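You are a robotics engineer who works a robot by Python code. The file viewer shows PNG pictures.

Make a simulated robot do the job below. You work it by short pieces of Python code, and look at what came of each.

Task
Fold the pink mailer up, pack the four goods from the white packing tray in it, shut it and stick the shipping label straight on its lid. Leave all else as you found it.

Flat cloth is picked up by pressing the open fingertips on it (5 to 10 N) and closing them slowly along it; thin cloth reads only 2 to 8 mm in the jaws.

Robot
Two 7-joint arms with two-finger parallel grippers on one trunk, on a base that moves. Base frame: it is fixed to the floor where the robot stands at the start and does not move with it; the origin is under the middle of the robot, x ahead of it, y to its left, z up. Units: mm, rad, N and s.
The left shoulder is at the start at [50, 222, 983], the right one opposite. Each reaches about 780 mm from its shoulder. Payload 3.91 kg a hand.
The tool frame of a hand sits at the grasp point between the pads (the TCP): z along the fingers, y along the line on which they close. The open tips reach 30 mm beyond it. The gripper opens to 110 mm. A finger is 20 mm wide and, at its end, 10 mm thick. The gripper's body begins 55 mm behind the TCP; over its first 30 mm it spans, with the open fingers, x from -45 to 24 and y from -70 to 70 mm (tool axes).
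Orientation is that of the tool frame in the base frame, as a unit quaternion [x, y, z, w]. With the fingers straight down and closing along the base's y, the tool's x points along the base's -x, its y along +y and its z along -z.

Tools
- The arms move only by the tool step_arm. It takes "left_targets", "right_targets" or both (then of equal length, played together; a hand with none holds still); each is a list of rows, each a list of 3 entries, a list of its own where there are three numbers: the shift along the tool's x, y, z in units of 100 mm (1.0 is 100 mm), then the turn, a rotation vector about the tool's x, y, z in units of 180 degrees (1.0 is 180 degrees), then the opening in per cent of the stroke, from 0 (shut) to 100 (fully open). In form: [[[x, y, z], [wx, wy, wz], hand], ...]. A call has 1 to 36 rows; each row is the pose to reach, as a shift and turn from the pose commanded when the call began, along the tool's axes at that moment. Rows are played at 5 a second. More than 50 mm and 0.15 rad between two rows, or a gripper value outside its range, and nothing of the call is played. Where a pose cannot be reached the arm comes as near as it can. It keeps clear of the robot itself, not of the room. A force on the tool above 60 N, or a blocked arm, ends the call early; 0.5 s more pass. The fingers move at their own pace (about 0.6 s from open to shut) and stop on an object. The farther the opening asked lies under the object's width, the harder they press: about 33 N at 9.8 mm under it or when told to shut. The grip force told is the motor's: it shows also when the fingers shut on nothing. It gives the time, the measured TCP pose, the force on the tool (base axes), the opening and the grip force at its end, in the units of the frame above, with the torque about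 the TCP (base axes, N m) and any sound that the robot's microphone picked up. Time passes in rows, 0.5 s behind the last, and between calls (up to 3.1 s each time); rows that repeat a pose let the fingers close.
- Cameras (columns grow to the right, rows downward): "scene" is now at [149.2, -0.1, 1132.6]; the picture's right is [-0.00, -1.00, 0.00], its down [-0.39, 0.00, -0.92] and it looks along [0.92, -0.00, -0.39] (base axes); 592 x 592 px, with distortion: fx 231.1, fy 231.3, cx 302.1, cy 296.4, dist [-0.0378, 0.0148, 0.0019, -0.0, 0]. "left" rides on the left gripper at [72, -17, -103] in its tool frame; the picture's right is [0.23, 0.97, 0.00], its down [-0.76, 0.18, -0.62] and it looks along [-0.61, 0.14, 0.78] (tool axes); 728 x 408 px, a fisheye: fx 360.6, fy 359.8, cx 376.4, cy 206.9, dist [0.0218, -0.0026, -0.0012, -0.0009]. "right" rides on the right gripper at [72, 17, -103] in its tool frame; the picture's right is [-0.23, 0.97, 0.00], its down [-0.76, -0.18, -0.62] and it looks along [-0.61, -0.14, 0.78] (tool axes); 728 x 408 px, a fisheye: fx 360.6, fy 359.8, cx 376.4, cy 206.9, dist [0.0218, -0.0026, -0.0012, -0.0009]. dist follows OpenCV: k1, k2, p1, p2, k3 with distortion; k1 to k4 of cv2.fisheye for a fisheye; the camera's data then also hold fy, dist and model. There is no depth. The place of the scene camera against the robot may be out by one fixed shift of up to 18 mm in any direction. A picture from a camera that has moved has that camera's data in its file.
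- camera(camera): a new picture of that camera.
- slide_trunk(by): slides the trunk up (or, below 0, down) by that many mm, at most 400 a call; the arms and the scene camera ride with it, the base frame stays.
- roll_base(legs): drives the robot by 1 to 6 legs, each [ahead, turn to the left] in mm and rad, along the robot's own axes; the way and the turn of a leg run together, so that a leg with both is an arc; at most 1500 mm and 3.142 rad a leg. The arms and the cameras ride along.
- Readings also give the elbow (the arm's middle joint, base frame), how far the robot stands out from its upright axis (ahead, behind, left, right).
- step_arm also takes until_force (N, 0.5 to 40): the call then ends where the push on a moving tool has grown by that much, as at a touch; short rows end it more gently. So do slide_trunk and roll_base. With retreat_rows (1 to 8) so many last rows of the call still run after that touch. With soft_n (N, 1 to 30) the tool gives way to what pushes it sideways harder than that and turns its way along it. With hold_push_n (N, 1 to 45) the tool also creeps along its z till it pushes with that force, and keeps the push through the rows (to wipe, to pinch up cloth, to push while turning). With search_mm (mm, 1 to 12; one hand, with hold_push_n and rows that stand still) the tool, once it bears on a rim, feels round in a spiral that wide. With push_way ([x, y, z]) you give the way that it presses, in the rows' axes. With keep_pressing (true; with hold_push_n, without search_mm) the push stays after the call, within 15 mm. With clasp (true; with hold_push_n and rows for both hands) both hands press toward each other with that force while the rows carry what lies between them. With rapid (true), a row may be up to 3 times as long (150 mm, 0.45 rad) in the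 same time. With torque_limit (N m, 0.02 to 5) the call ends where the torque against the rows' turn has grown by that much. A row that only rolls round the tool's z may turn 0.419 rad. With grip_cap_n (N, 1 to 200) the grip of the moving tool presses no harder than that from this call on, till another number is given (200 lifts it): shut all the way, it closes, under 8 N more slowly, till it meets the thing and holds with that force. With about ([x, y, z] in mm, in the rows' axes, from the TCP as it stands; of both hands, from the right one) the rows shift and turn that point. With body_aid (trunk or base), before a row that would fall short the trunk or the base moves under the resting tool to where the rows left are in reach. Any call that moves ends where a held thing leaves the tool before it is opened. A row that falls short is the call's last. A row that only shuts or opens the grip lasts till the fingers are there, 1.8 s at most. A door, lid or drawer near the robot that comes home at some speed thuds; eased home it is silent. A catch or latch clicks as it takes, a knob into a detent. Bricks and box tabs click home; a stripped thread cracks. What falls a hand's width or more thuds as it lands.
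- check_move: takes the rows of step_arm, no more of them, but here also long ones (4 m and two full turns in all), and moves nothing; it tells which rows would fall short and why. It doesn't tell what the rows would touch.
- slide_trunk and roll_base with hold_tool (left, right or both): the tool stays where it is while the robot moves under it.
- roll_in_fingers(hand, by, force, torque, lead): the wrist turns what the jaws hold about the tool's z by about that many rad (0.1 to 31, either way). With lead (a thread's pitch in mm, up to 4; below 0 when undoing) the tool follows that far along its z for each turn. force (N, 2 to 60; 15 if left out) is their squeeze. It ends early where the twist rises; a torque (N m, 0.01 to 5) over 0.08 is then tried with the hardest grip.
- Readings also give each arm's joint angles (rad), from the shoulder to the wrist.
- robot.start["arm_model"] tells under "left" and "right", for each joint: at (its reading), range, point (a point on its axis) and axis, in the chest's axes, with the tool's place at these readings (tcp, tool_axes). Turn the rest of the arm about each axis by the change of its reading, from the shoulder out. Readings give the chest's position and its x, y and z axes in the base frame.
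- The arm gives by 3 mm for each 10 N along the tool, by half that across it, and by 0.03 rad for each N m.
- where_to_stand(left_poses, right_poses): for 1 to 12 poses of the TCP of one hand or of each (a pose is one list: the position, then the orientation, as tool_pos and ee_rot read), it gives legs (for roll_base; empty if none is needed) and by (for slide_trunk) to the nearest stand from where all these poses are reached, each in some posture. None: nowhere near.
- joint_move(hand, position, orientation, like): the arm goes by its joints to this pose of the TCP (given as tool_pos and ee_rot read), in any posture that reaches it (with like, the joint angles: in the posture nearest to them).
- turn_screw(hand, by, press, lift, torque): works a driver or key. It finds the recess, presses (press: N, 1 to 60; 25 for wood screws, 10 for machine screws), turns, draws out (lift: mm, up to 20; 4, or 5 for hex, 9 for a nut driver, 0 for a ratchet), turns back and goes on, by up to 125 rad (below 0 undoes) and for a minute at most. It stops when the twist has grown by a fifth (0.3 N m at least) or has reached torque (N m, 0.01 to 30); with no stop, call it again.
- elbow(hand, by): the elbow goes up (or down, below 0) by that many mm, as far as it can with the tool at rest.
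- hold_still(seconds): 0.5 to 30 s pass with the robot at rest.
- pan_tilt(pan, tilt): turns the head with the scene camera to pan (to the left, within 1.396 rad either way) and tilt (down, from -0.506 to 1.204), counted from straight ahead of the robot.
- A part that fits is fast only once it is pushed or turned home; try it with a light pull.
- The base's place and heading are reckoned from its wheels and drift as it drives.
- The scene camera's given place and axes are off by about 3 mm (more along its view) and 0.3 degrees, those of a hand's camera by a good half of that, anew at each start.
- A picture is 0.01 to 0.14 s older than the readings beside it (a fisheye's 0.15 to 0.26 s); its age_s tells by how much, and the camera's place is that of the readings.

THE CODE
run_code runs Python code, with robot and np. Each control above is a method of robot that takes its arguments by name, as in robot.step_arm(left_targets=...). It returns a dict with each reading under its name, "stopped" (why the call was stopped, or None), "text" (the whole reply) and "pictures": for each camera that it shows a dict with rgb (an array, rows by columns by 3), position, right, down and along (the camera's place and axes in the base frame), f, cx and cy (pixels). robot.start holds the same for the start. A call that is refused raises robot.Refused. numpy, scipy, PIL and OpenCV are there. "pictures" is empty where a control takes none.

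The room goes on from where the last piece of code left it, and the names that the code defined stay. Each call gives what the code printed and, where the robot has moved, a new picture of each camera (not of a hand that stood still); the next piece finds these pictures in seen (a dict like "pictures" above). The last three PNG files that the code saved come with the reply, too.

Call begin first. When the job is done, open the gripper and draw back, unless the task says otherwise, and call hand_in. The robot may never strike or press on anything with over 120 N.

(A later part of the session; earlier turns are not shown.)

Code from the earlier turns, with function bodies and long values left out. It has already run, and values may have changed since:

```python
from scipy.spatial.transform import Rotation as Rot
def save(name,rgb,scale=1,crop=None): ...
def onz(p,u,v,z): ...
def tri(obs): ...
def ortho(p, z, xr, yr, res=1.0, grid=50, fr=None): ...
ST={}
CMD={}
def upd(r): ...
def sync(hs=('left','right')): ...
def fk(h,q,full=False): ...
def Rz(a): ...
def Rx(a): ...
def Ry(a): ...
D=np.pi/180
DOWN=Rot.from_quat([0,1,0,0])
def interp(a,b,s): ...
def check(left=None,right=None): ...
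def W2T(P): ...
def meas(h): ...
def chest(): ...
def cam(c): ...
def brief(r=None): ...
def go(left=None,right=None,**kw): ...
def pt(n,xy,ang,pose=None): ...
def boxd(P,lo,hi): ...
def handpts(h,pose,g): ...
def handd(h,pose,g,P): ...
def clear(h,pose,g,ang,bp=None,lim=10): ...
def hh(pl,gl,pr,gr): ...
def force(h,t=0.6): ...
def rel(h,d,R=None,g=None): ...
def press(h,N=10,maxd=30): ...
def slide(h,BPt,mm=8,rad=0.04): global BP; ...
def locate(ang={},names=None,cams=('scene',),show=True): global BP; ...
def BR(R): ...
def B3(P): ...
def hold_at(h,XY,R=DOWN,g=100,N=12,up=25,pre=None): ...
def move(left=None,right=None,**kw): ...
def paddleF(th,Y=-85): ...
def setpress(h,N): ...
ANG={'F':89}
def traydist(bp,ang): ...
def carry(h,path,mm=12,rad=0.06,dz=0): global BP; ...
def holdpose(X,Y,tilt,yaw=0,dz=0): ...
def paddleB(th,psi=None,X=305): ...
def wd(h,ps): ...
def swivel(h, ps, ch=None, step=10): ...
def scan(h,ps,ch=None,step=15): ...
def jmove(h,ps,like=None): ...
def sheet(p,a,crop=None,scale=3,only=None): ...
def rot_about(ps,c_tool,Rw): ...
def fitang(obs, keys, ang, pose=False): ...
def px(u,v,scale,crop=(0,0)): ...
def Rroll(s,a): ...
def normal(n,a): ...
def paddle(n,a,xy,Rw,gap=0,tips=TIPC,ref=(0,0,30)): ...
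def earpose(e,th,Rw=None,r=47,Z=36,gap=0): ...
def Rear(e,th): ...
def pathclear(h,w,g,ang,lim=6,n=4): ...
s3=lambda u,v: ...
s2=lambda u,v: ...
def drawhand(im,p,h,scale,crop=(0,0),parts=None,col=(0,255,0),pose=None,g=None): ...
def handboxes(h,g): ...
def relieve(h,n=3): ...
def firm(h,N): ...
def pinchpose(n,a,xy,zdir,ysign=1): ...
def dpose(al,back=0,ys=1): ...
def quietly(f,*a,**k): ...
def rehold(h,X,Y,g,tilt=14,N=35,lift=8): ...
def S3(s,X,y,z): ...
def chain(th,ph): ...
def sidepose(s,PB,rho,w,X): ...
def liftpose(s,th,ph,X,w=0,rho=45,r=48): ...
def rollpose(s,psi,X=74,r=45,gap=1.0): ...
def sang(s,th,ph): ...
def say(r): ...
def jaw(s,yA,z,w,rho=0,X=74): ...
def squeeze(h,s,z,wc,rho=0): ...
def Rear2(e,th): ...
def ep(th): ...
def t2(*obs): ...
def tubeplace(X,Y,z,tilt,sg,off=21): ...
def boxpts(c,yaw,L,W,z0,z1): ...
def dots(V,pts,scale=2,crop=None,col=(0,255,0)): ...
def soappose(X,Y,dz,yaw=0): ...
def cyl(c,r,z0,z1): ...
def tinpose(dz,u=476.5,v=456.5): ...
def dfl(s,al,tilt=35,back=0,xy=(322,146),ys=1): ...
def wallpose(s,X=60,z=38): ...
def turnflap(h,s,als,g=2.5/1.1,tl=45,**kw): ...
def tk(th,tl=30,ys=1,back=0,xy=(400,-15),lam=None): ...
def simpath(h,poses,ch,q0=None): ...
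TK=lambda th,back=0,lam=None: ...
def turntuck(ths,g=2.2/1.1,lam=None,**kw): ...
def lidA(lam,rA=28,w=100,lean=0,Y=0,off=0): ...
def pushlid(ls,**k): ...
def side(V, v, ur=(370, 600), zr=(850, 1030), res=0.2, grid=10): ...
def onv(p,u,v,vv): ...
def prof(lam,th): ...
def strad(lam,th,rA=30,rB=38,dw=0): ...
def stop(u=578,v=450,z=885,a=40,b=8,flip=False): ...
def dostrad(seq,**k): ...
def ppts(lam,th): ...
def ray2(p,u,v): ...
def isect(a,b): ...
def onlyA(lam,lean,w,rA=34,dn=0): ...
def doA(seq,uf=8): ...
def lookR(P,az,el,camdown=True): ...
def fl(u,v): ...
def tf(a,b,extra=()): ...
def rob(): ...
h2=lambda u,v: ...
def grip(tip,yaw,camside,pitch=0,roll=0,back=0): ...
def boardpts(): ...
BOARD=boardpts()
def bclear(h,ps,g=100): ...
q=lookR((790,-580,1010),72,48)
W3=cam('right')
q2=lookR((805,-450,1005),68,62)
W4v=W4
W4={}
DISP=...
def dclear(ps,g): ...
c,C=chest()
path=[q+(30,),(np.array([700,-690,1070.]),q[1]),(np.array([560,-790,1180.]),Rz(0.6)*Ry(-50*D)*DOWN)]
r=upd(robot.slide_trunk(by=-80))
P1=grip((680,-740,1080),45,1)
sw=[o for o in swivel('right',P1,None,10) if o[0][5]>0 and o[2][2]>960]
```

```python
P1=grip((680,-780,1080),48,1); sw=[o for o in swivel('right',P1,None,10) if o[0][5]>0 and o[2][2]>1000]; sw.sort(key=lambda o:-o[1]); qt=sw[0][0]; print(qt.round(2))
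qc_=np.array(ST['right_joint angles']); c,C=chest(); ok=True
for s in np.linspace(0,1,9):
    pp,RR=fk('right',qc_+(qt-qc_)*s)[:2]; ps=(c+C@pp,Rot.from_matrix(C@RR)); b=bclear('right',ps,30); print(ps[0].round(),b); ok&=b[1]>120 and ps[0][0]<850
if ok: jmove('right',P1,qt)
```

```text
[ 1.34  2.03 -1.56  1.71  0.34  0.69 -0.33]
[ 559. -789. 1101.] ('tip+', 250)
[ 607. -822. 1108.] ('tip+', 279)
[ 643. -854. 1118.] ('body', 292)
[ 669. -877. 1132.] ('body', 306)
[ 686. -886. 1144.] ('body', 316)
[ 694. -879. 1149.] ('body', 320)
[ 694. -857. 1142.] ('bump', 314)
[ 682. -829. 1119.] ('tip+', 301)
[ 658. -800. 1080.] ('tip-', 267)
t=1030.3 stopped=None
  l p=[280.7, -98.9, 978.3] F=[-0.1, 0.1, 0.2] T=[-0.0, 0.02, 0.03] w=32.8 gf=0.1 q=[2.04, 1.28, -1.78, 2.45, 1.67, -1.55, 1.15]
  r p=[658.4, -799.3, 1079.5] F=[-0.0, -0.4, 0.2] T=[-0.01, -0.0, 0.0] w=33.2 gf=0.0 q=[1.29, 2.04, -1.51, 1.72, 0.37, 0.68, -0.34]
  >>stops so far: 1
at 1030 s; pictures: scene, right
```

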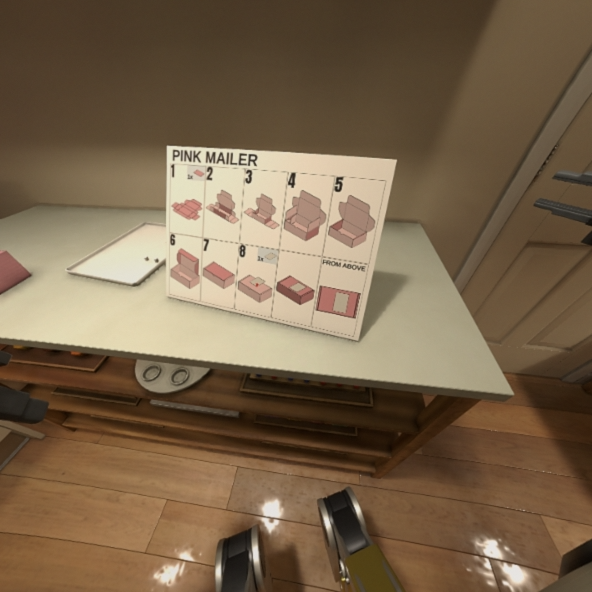

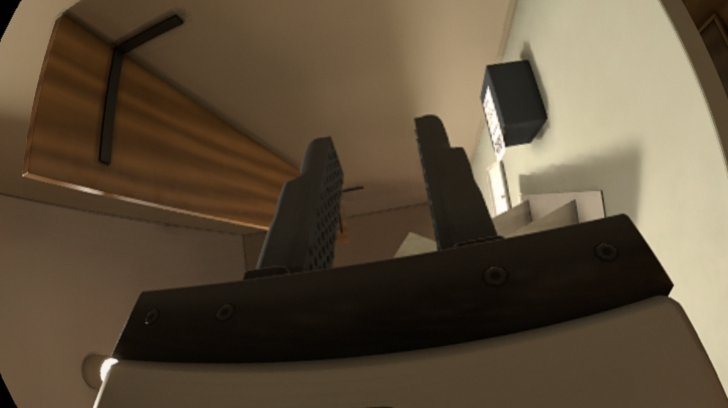

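```python
YAW=17
G0=grip((796,-370,934.5),YAW,1)
pre=grip((796,-370,951.5),YAW,1,back=70)
path=[grip((760,-620,1010),25,1)+(25,),pre+(25,)]
cur=CMD['right']
for p_ in path:
    print([bclear('right',interp(cur,p_[:2],s),25) for s in (0.25,0.5,0.75,1)]); cur=p_[:2]
print(check(right=path+[G0]))
go(right=path[:1],mm=20,quiet=True); r=go(right=path[1:],mm=10,until_force=6); force('right',0.6); W5=cam('right'); print(W5['position'],W2T(ST['right_elbow']))
LAB=lambda z:np.array([[u,v,z] for u in np.linspace(787,902,24) for v in (-385,-307.5)]+[[u,v,z] for u in (787,902) for v in np.linspace(-385,-307.5,16)])
save('a.png',np.rot90(dots(W5,LAB(934.5),4,(250,0,520,270)),-1))
```

```text
[('tip-', 233), ('tip-', 206), ('tip-', 187), ('tip+', 173)]
[('tip+', 142), ('body', 104), ('body', 67), ('body', 47)]
True
t=1041.4 stopped=None
  l p=[281.1, -98.4, 979.1] F=[0.1, -0.8, -0.5] T=[0.03, -0.0, 0.01] w=32.8 gf=0.2 q=[2.03, 1.28, -1.79, 2.45, 1.67, -1.55, 1.15]
  r p=[766.1, -467.7, 951.2] F=[-0.1, 0.3, -0.1] T=[0.03, -0.04, -0.02] w=27.6 gf=0.0 q=[1.19, 1.0, -1.5, 1.2, 0.28, 0.73, -0.48]
  >>stops so far: 1
[ 803.611 -581.864  933.463] [ 471.047 -789.663 1042.3  ]
at 1042 s; pictures: scene, right, a.png
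```

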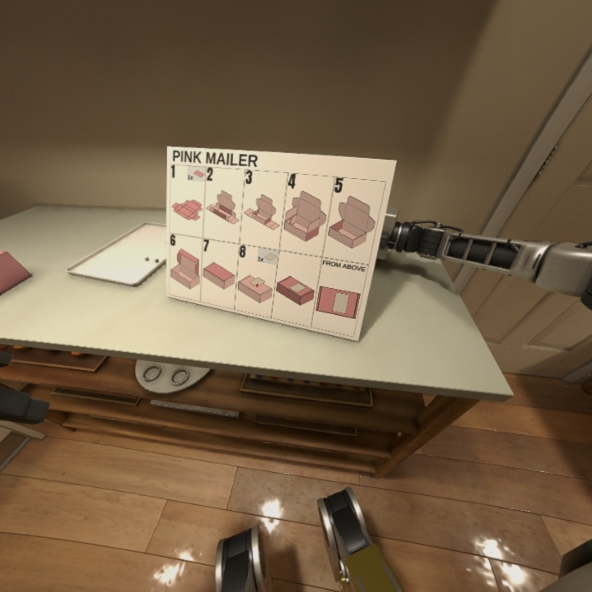

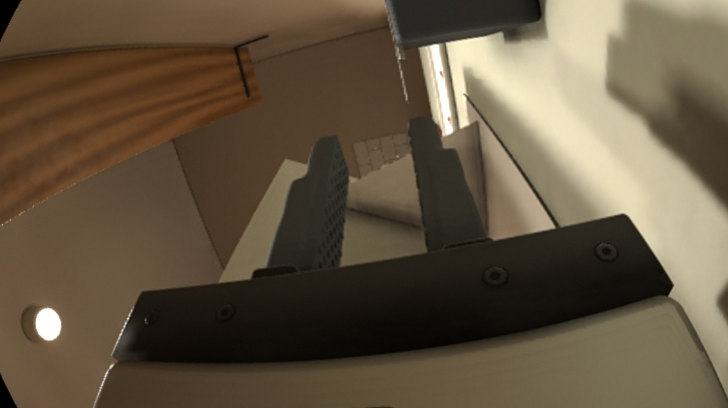

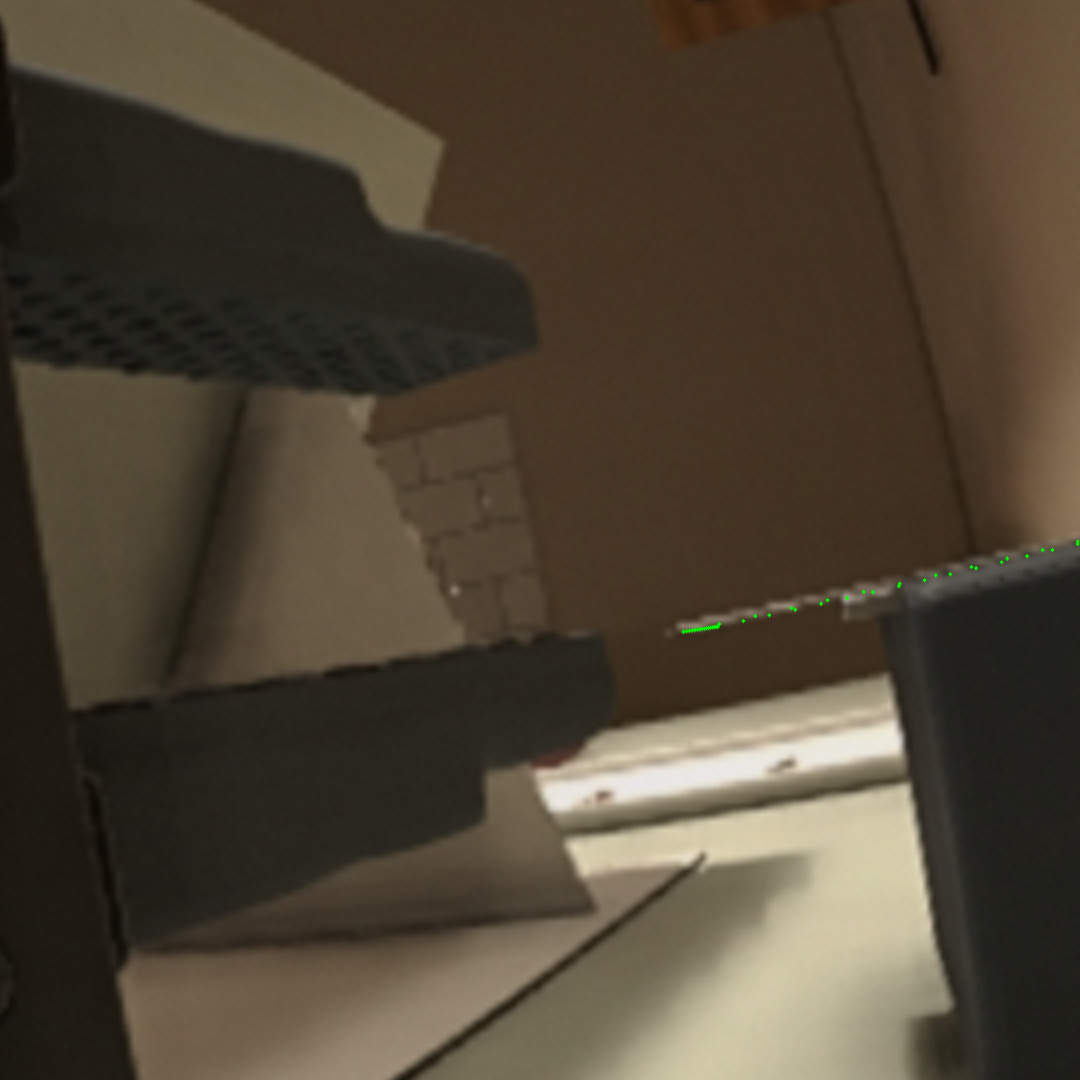

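```python
TIP=(795.5,-371,935)
G0=grip(TIP,YAW,1); print(dclear(G0,20),bclear('right',G0,20))
r=go(right=[grip(TIP,YAW,1,back=70)+(20,),grip(TIP,YAW,1,back=25)+(20,)],mm=8,until_force=4,quiet=True); assert not r['stopped']
r=go(right=[G0+(20,)],mm=3,until_force=3,quiet=True); force('right',0.6); print(r['stopped'],meas('right')[0]-G0[0],(meas('right')[1]*G0[1].inv()).as_rotvec(),ST['right_contact_force'])
W6=cam('right'); save('a.png',np.rot90(dots(W6,LAB(935),4,(250,0,520,270)),-1))
```

```text
('tip+', np.float64(5.5)) ('wrist', 41)
None [-2.09  -0.929  0.6  ] [ 0.004 -0.     0.   ] [-0.7, 0.5, -0.1]
at 1048 s; pictures: scene, right, a.png
```

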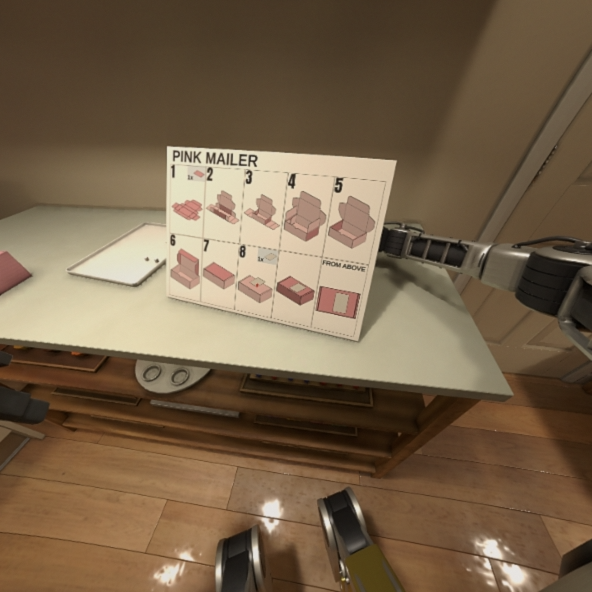

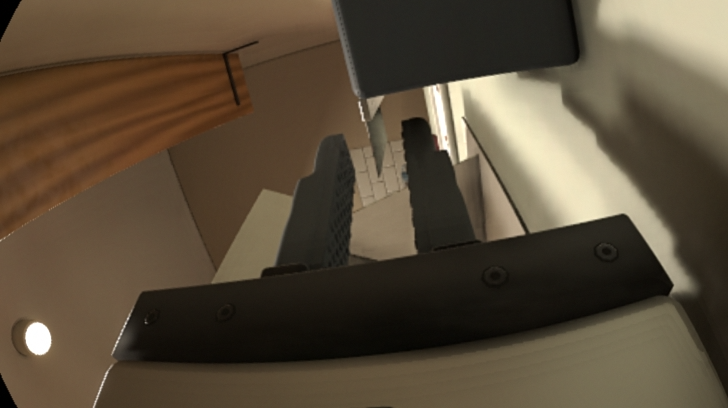

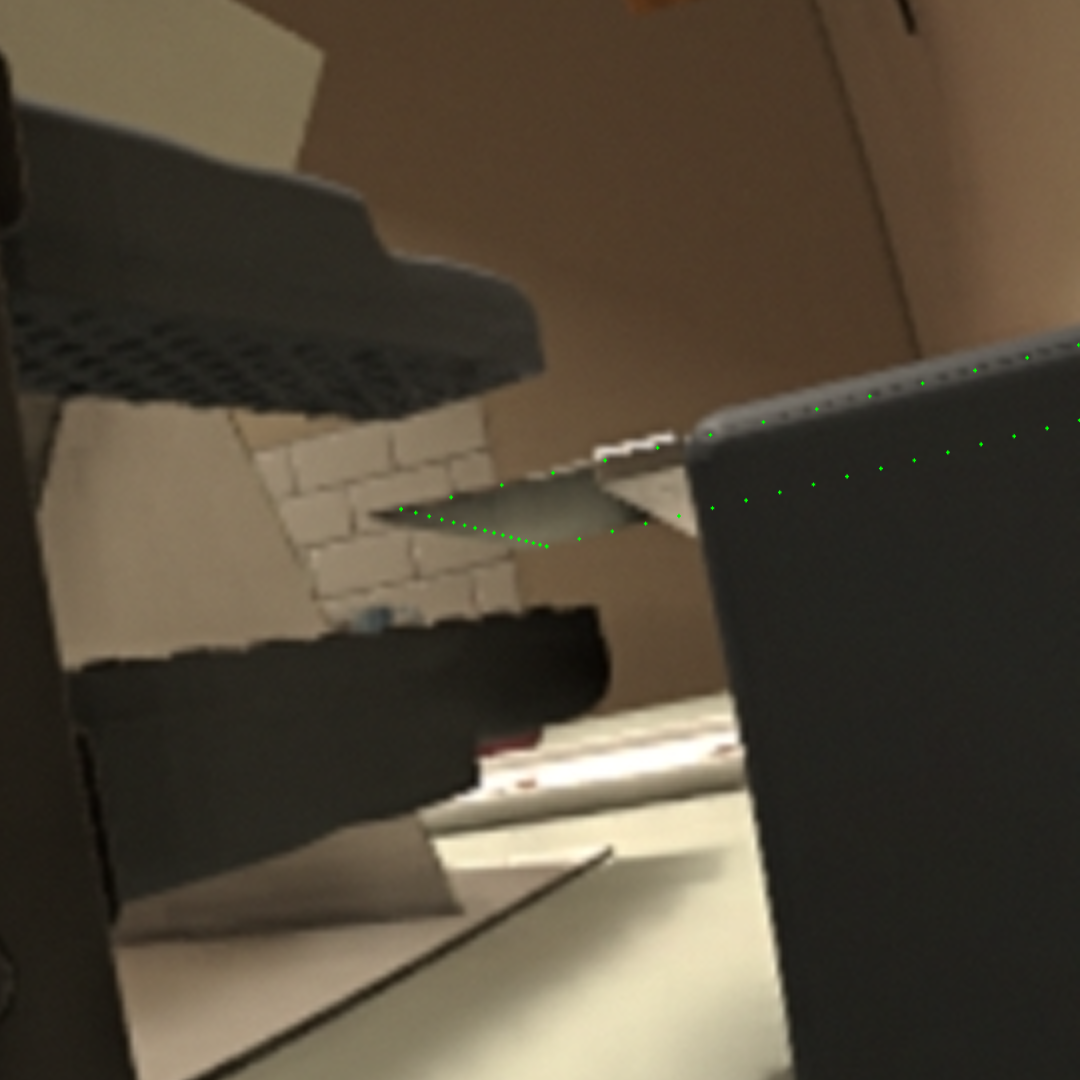

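```python
G1=grip((796.5,-370.5,934.5),YAW,1)
go(right=[G1+(20,)],mm=2,quiet=True)
r=go(right=[G1+(g,) for g in (14,8,4,0,0,0)],quiet=True); print(say(r)[1:],force('right',0.8),ST['right_grip_width'],ST['right_gripper_force'],W2T(ST['right_wrist_torque']),meas('right')[0]-G1[0])
W7=cam('right'); GRIP0=meas('right')
r=go(right=[(G1[0]+[-2,0,4],G1[1],0)],mm=1,quiet=True,until_force=6); print(say(r)[1:],force('right',0.8),ST['right_grip_width'],W2T(ST['right_wrist_torque']),meas('right')[0]-G1[0])
W8=cam('right'); save('a.png',np.hstack([np.rot90(dots(W,LAB(935),3,(250,0,520,270)),-1) for W in (W7,W8)]))
```

```text
[] [-0.51   0.004  2.4  ] 0.0 30.8 [ 0.025 -0.026  0.04 ] [-0.555 -0.843  0.1  ]
[] [-0.196 -0.038  1.   ] 0.0 [ 0.016  0.023 -0.01 ] [-2.968 -0.999  4.   ]
at 1054 s; pictures: scene, right, a.png
```

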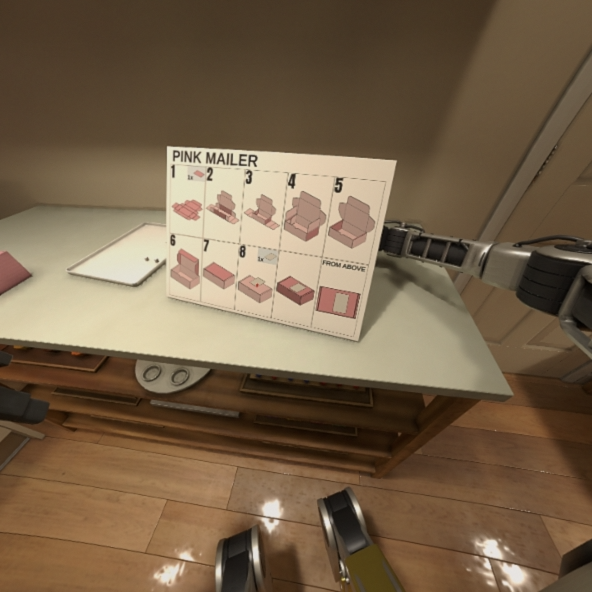

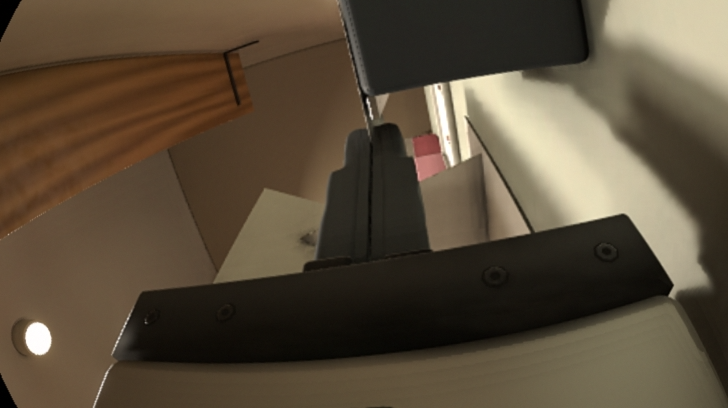

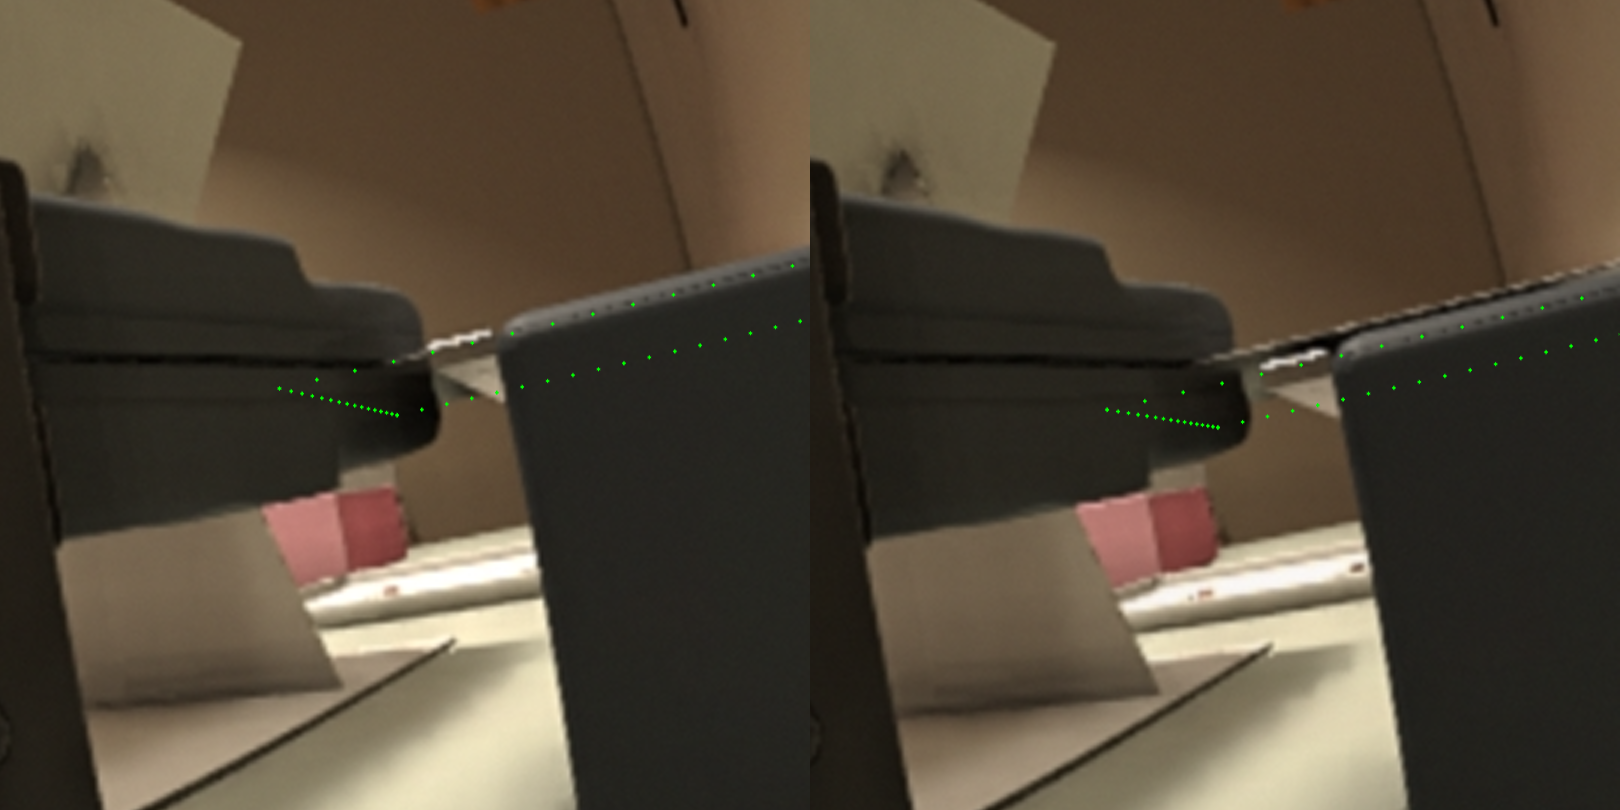

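```python
r=go(right=[(G1[0]+[-3,0,32],G1[1],0)],mm=3,quiet=True,until_force=6); print(say(r)[1:],force('right',0.8),ST['right_grip_width'],W2T(ST['right_wrist_torque']))
W9=cam('right')
LABL=GRIP0[1].inv().apply(LAB(934.7)+[-1.5,0,0]-GRIP0[0])
pm=meas('right'); save('a.png',np.rot90(dots(W9,pm[1].apply(LABL)+pm[0],4,(250,0,520,270)),-1))
```

```text
[] [-0.038  0.196 -0.3  ] 0.0 [-0.004 -0.031  0.   ]
at 1057 s; pictures: scene, right, a.png
```

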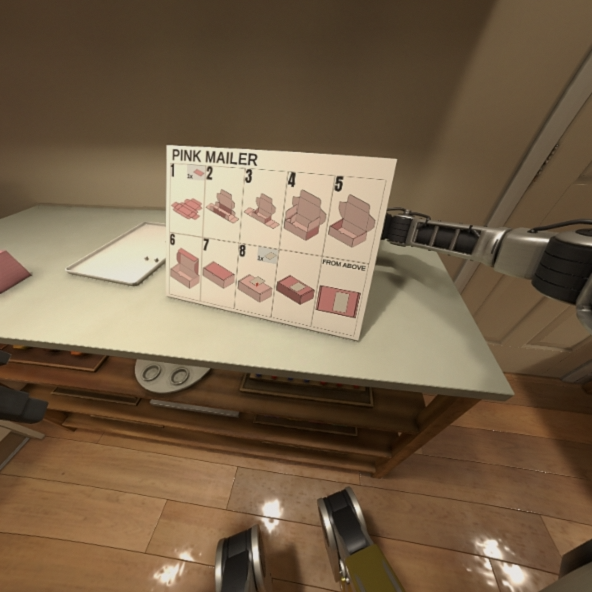

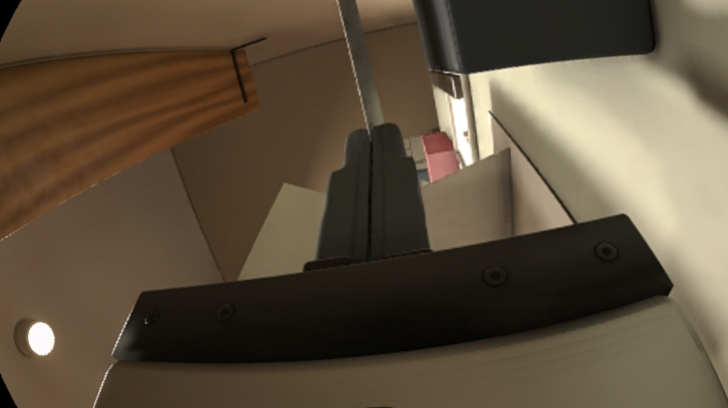

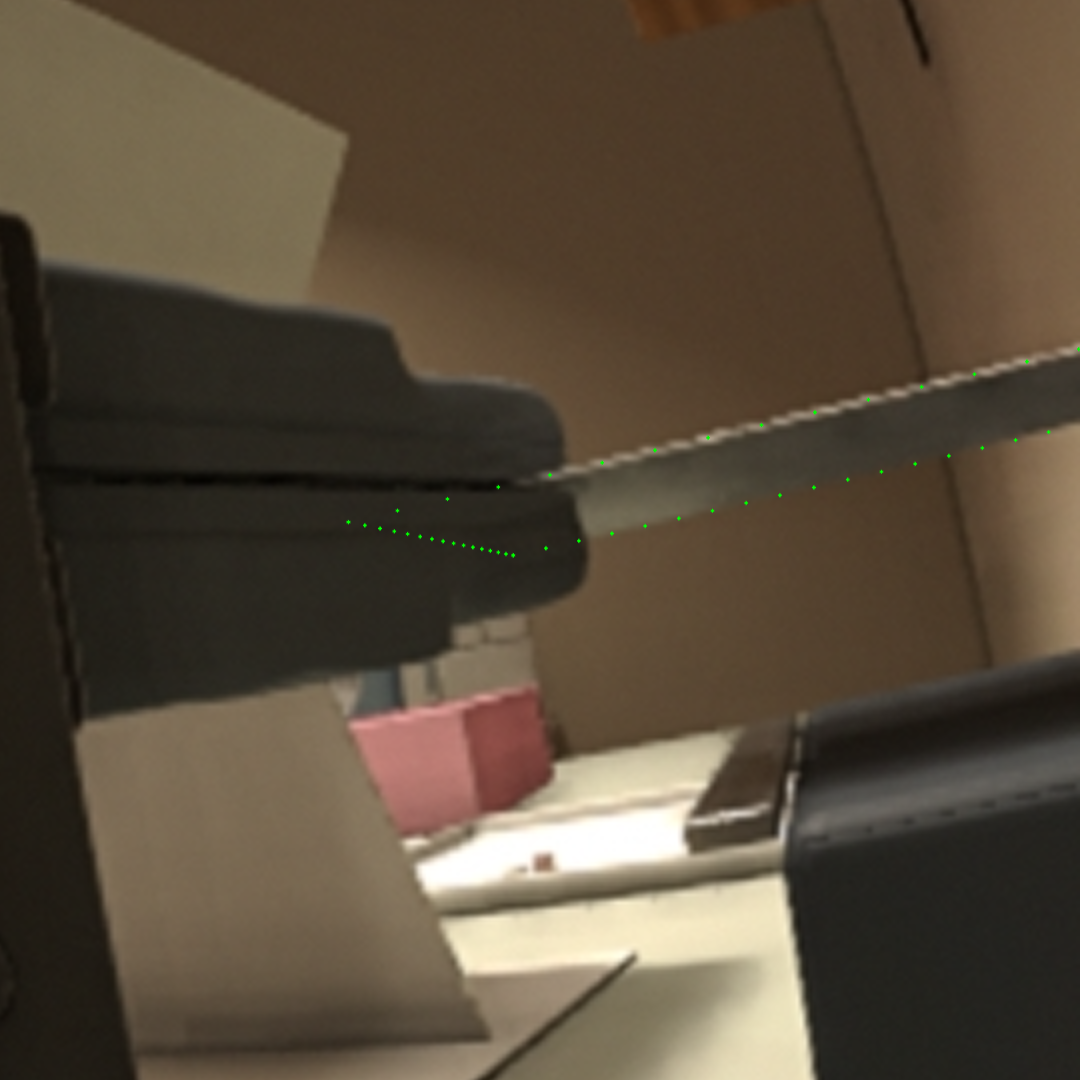

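```python
def lclear(ps):
    P=ps[1].apply(LABL)+ps[0]; from scipy.spatial import cKDTree
    return round(cKDTree(BOARD).query(P)[0].min())
path=[grip((775,-480,985),YAW,1)+(0,),grip((750,-620,1020),25,1)+(0,),grip((680,-700,1070),38,1)+(0,)]
cur=CMD['right']
for p_ in path:
    print([(bclear('right',interp(cur,p_[:2],s),0)[1],lclear(interp(cur,p_[:2],s))) for s in (0.25,0.5,0.75,1)]); cur=p_[:2]
go(right=path,mm=15,quiet=True)
r=upd(robot.roll_base(legs=[[-200,0]])); sync(['left','right']); print(say(r),rob())
rb=rob(); Rb=Rz(rb[2]); gq=grip((470,-60,1070),25,1); carryp=(Rb.apply(gq[0])+[rb[0],rb[1],0],Rb*gq[1])
print(carryp[0],[ (bclear('right',interp(CMD['right'],carryp,s),0)[1],lclear(interp(CMD['right'],carryp,s))) for s in (0.25,0.5,0.75,1)],hh(meas('left'),30,carryp,0),check(right=[carryp]))
```

```text
[(61, 112), (68, 107), (74, 104), (83, 100)]
[(105, 101), (133, 112), (162, 133), (173, 155)]
[(171, 146), (174, 142), (181, 143), (193, 149)]
['stops so far: 1'] [ -93.631 -528.197    0.407]
[ 360.847 -427.23  1070.   ] [(224, 142), (175, 71), (171, 96), (118, 141)] 277.02836369548004 True
at 1064 s; pictures: scene, right, left
```

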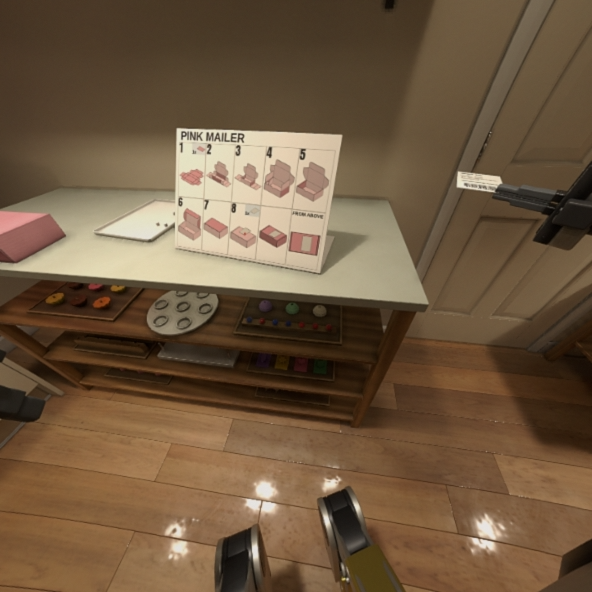

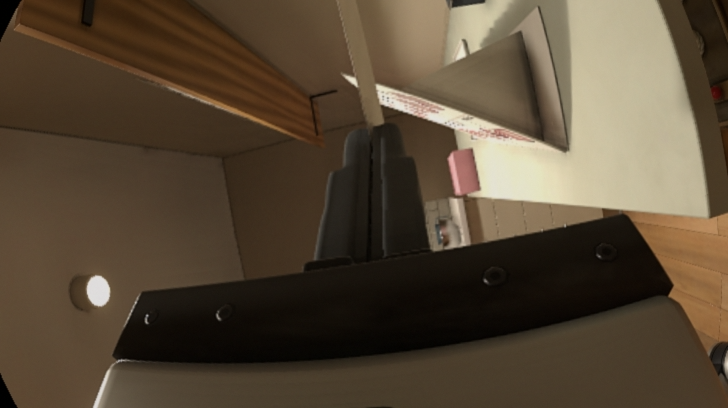

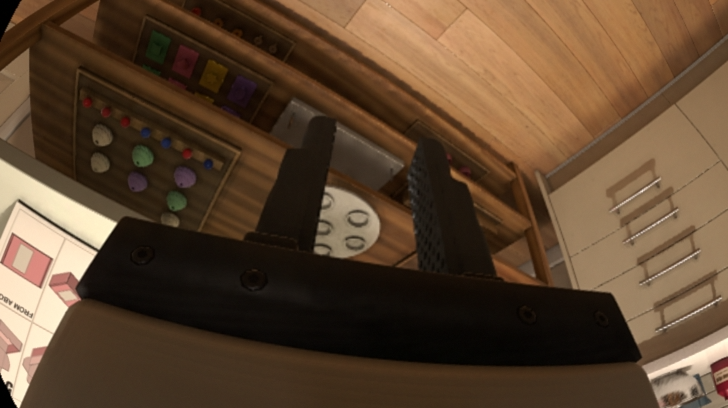

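```python
mid=(np.array([370,-650,1070.]),interp(CMD['right'],carryp,0.5)[1])
go(right=[mid+(0,),carryp+(0,)],mm=15,quiet=True)
r=upd(robot.slide_trunk(by=70)); sync(['left','right'])
upd(robot.pan_tilt(pan=0,tilt=0.8))
r=upd(robot.roll_base(legs=[[0,float(-np.pi/2-rob()[2])]])); print(say(r),rob())
r=upd(robot.roll_base(legs=[[-930,0]])); print(say(r),rob()); sync(['left','right']); brief(r)
```

```text
['stops so far: 1'] [ -92.407 -527.148   -1.538]
['stops so far: 1'] [-116.931  396.797   -1.545]
t=1083.2 stopped=None
  l p=[134.8, 98.7, 1048.9] F=[1.0, 1.0, 0.4] T=[-0.01, 0.04, -0.03] w=32.8 gf=0.1 q=[2.05, 1.28, -1.78, 2.45, 1.69, -1.56, 1.14]
  r p=[-195.9, -59.8, 1140.6] F=[0.4, 0.3, 0.3] T=[0.01, 0.03, -0.02] w=0.0 gf=30.9 q=[1.41, 1.13, -1.49, 2.08, 0.0, 0.19, -0.09]
  >>stops so far: 1
at 1083 s; pictures: scene, right, left
```

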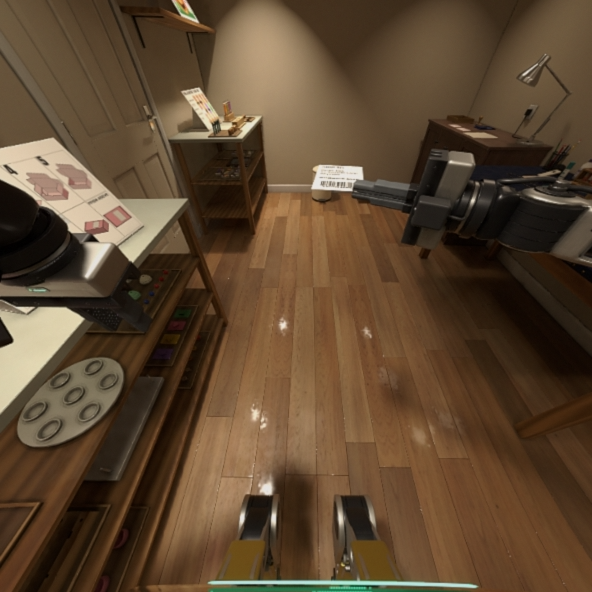

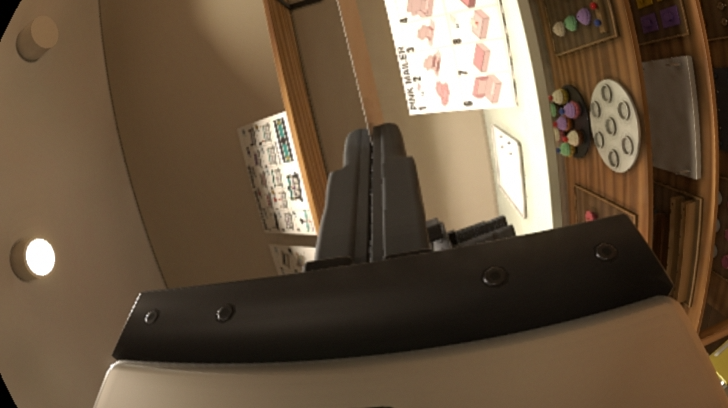

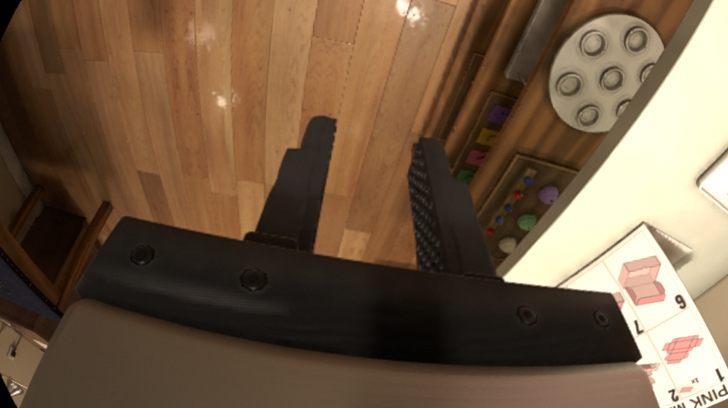

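```python
r=upd(robot.roll_base(legs=[[-40,0],[0,float(-rob()[2])]])); print(say(r),rob())
r=upd(robot.roll_base(legs=[[110,0]])); sync(['left','right']); print(say(r),rob()); brief(r)
S=cam('scene'); save('a.png',ortho(S,933,(350,650),(280,640),0.35,grid=20))
```

```text
['stops so far: 1'] [-118.134  445.132   -0.002]
['stops so far: 1'] [ -5.105 440.79    0.001]
t=1089.3 stopped=None
  l p=[301.8, 682.3, 1049.4] F=[-0.1, -0.2, -0.3] T=[0.01, 0.04, 0.02] w=32.8 gf=0.0 q=[2.05, 1.28, -1.78, 2.44, 1.69, -1.56, 1.14]
  r p=[450.1, 346.6, 1141.0] F=[-0.8, 0.3, -0.1] T=[-0.01, -0.01, 0.01] w=0.0 gf=31.2 q=[1.41, 1.13, -1.49, 2.08, 0.0, 0.19, -0.09]
  >>stops so far: 1
at 1089 s; pictures: scene, right, left, a.png
```

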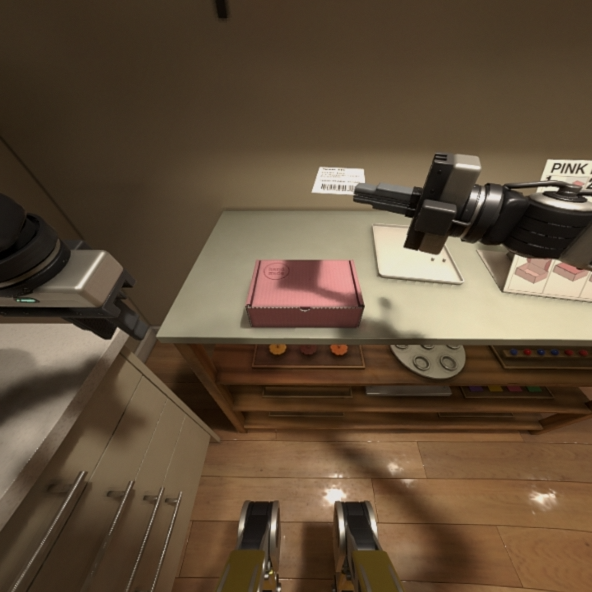

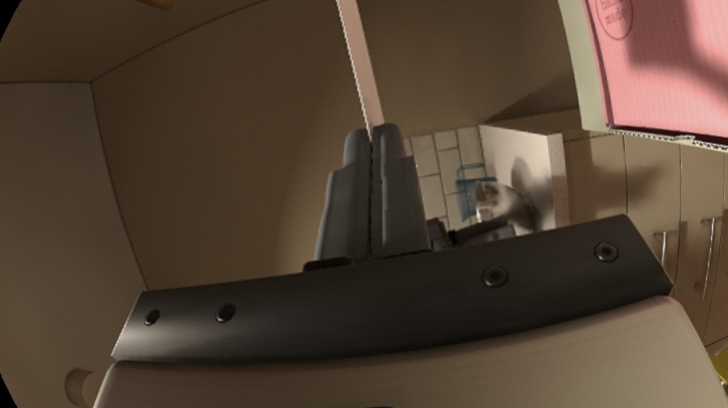

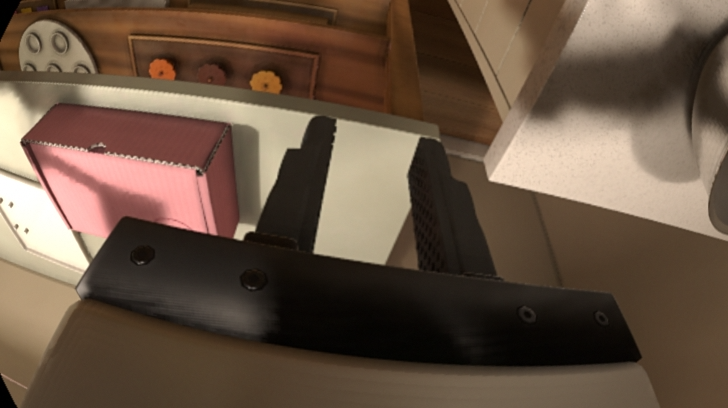

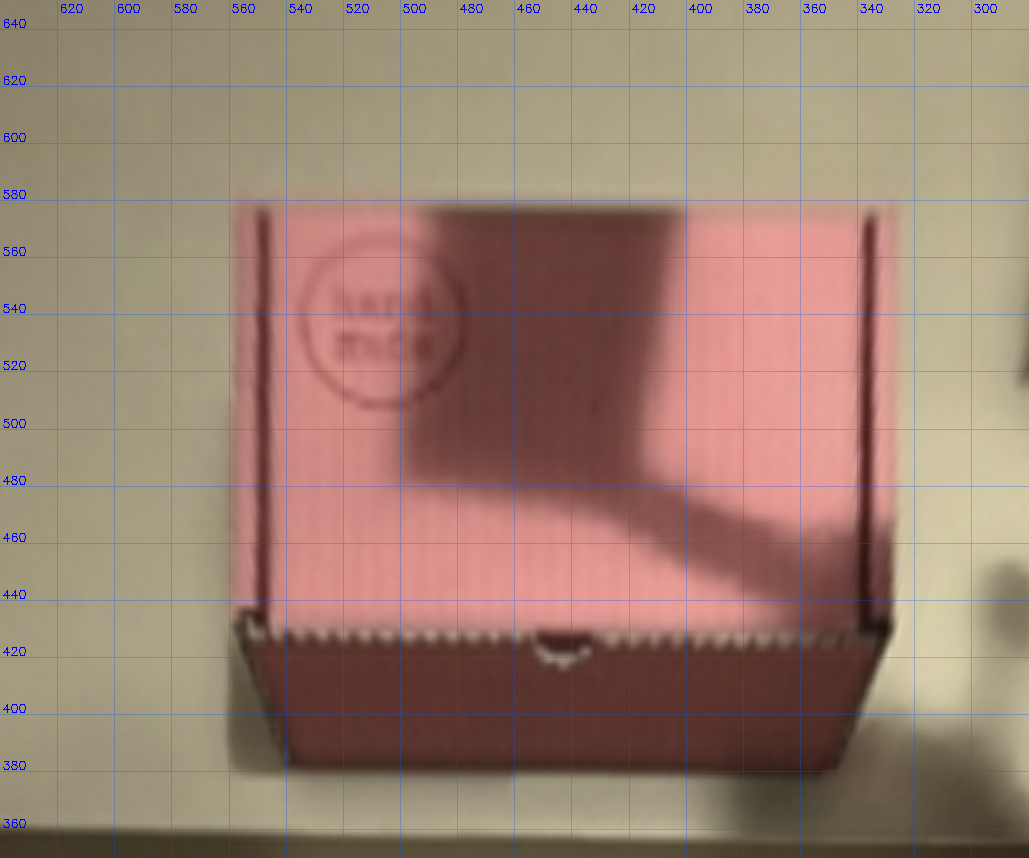

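```python
BP=np.array([434.5,442.6,-0.009]); ANG.update(B=93,lid=88,tuck=88,F=85)
print(pt('lid',np.array([[219.6,0],[364.1,0]]),ANG))
Lc=np.array([843,-346.2,934.7]); LR=GRIP0[1].inv()*Rz(-0.01); Lp=GRIP0[1].inv().apply(Lc-GRIP0[0]); LW,LLn=76.5,114.5
def labpose(u,v,yaw,rho,zfar,phi=0):
    # u,v: where the label's centre lands once flat; far edge at height zfar
    Rl=Rz(yaw)*Ry(rho*D)*Rx(-phi*D); far=np.array([u,v,zfar])+Rz(yaw).apply([LLn/2,0,0]); c=far-Rl.apply([LLn/2,0,0]); R=Rl*LR.inv()
    return c-R.apply(Lp),R
def labcorners(ps): return ps[0]+ps[1].apply(Lp+LR.apply([[LLn/2,LW/2,0],[LLn/2,-LW/2,0],[-LLn/2,-LW/2,0],[-LLn/2,LW/2,0]]))
for rho in (9,11,13):
    q=labpose(505.5,421,-0.009,rho,932); print(rho,q[0].round(1),clear('right',q,0,ANG,lim=12),labcorners(q)[[0,2]].round(1).tolist())
hov=labpose(505.5,421,-0.009,0,975); q=labpose(505.5,421,-0.009,12,932)
o=simpath('right',[interp(CMD['right'],hov,s) for s in np.linspace(0,1,8)]+[q],chest(),ST['right_joint angles'])
for a in o: print(a[0].round(2),round(a[1],1),a[3].round())
print(check(right=[hov,q]))
```

```text
[[579.214 441.298 932.138]
 [434.742 442.598 929.616]]
9 [451.1 367.1 949.5] ['F/f+:7', 'lid/f+:3', 'tuck/f+:7', 'eFR/f+:5', 'oR/f+:-0', 'sR/f+:-0', 'iR/f+:-0', 'dR/f+:4'] [[563.1, 458.7, 932.0], [449.3, 383.3, 949.9]]
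11 [451.8 367.1 953.4] ['F/f+:11', 'lid/f+:7', 'tuck/f+:11', 'eFR/f+:9', 'oR/f+:4', 'sR/f+:3', 'iR/f+:3', 'dR/f+:8'] [[563.1, 458.7, 932.0], [450.0, 383.2, 953.8]]
13 [452.6 367.1 957.2] ['lid/f+:10', 'oR/f+:8', 'sR/f+:7', 'iR/f+:7', 'dR/f+:12'] [[563.1, 458.7, 932.0], [450.8, 383.2, 957.8]]
[ 1.41  1.13 -1.48  2.07 -0.01  0.2  -0.08] 0.0 [ 181.  -44. 1147.]
[ 1.29  1.11 -1.42  2.05 -0.02  0.23 -0.14] 0.0 [ 183.  -41. 1129.]
[ 1.18  1.08 -1.37  2.01 -0.02  0.27 -0.2 ] 0.0 [ 184.  -37. 1113.]
[ 1.09  1.05 -1.33  1.97 -0.04  0.31 -0.26] 0.0 [ 185.  -33. 1097.]
[ 1.01  1.02 -1.3   1.93 -0.05  0.35 -0.31] 0.0 [ 186.  -27. 1081.]
[ 0.94  0.99 -1.28  1.87 -0.06  0.4  -0.36] 0.0 [ 187.  -21. 1067.]
[ 0.88  0.95 -1.27  1.81 -0.08  0.45 -0.4 ] 0.0 [ 188.  -14. 1053.]
[ 0.83  0.91 -1.25  1.75 -0.1   0.5  -0.43] 0.0 [ 189.   -6. 1039.]
[ 0.89  0.9  -1.35  1.72 -0.09  0.5  -0.24] 0.0 [ 196.   -5. 1046.]
True
at 1089 s; pictures: scene
```

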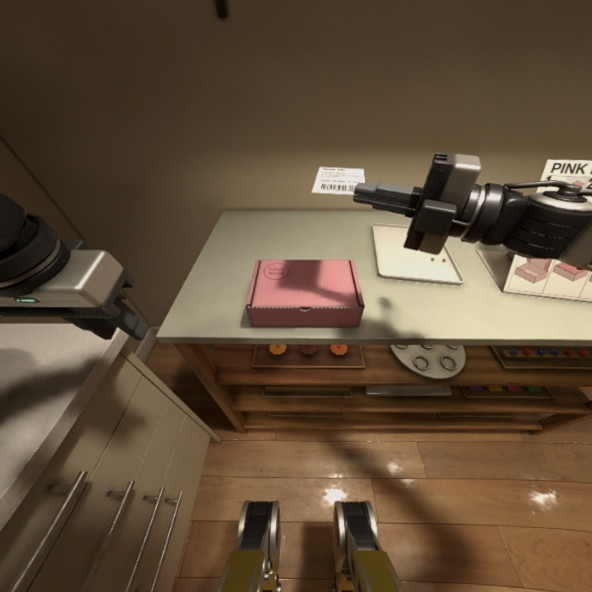

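```python
hov=labpose(505.5,421,-0.009,0,968); print(clear('right',hov,0,ANG,lim=25))
r=go(right=[(hov[0]+[0,-10,60],hov[1],0),hov+(0,)],mm=12,until_force=6,quiet=True); print(np.round(ST['right_joint angles'],2))
ql=(np.array([495,450,1065.]),Ry(6*D)*DOWN); print(wd('left',ql),hh(ql,100,meas('right'),0))
go(left=[(np.array([420,600,1080.]),DOWN,100),ql+(100,)],mm=20,quiet=True); force('left',0.8)
VL=cam('left'); print(labcorners(meas('right')).round(1))
save('a.png',np.hstack([ortho(VL,968,(420,600),(310,570),0.33,grid=10),ortho(VL,933,(420,600),(310,570),0.33,grid=10)]))
```

```text
['F/body:13', 'lid/body:22', 'tuck/f+:23', 'eFR/body:13', 'oR/body:11', 'sR/body:13', 'iR/f+:18', 'dR/f+:23']
[ 0.86  0.91 -1.32  1.74 -0.01  0.5  -0.52]
(array([ 515.,  450., 1254.]), 525) 61.250399711588614
[[560.9 458.6 966.6]
 [560.4 382.1 967. ]
 [445.9 382.7 967.1]
 [446.4 459.2 966.8]]
at 1102 s; pictures: scene, right, left, a.png
```

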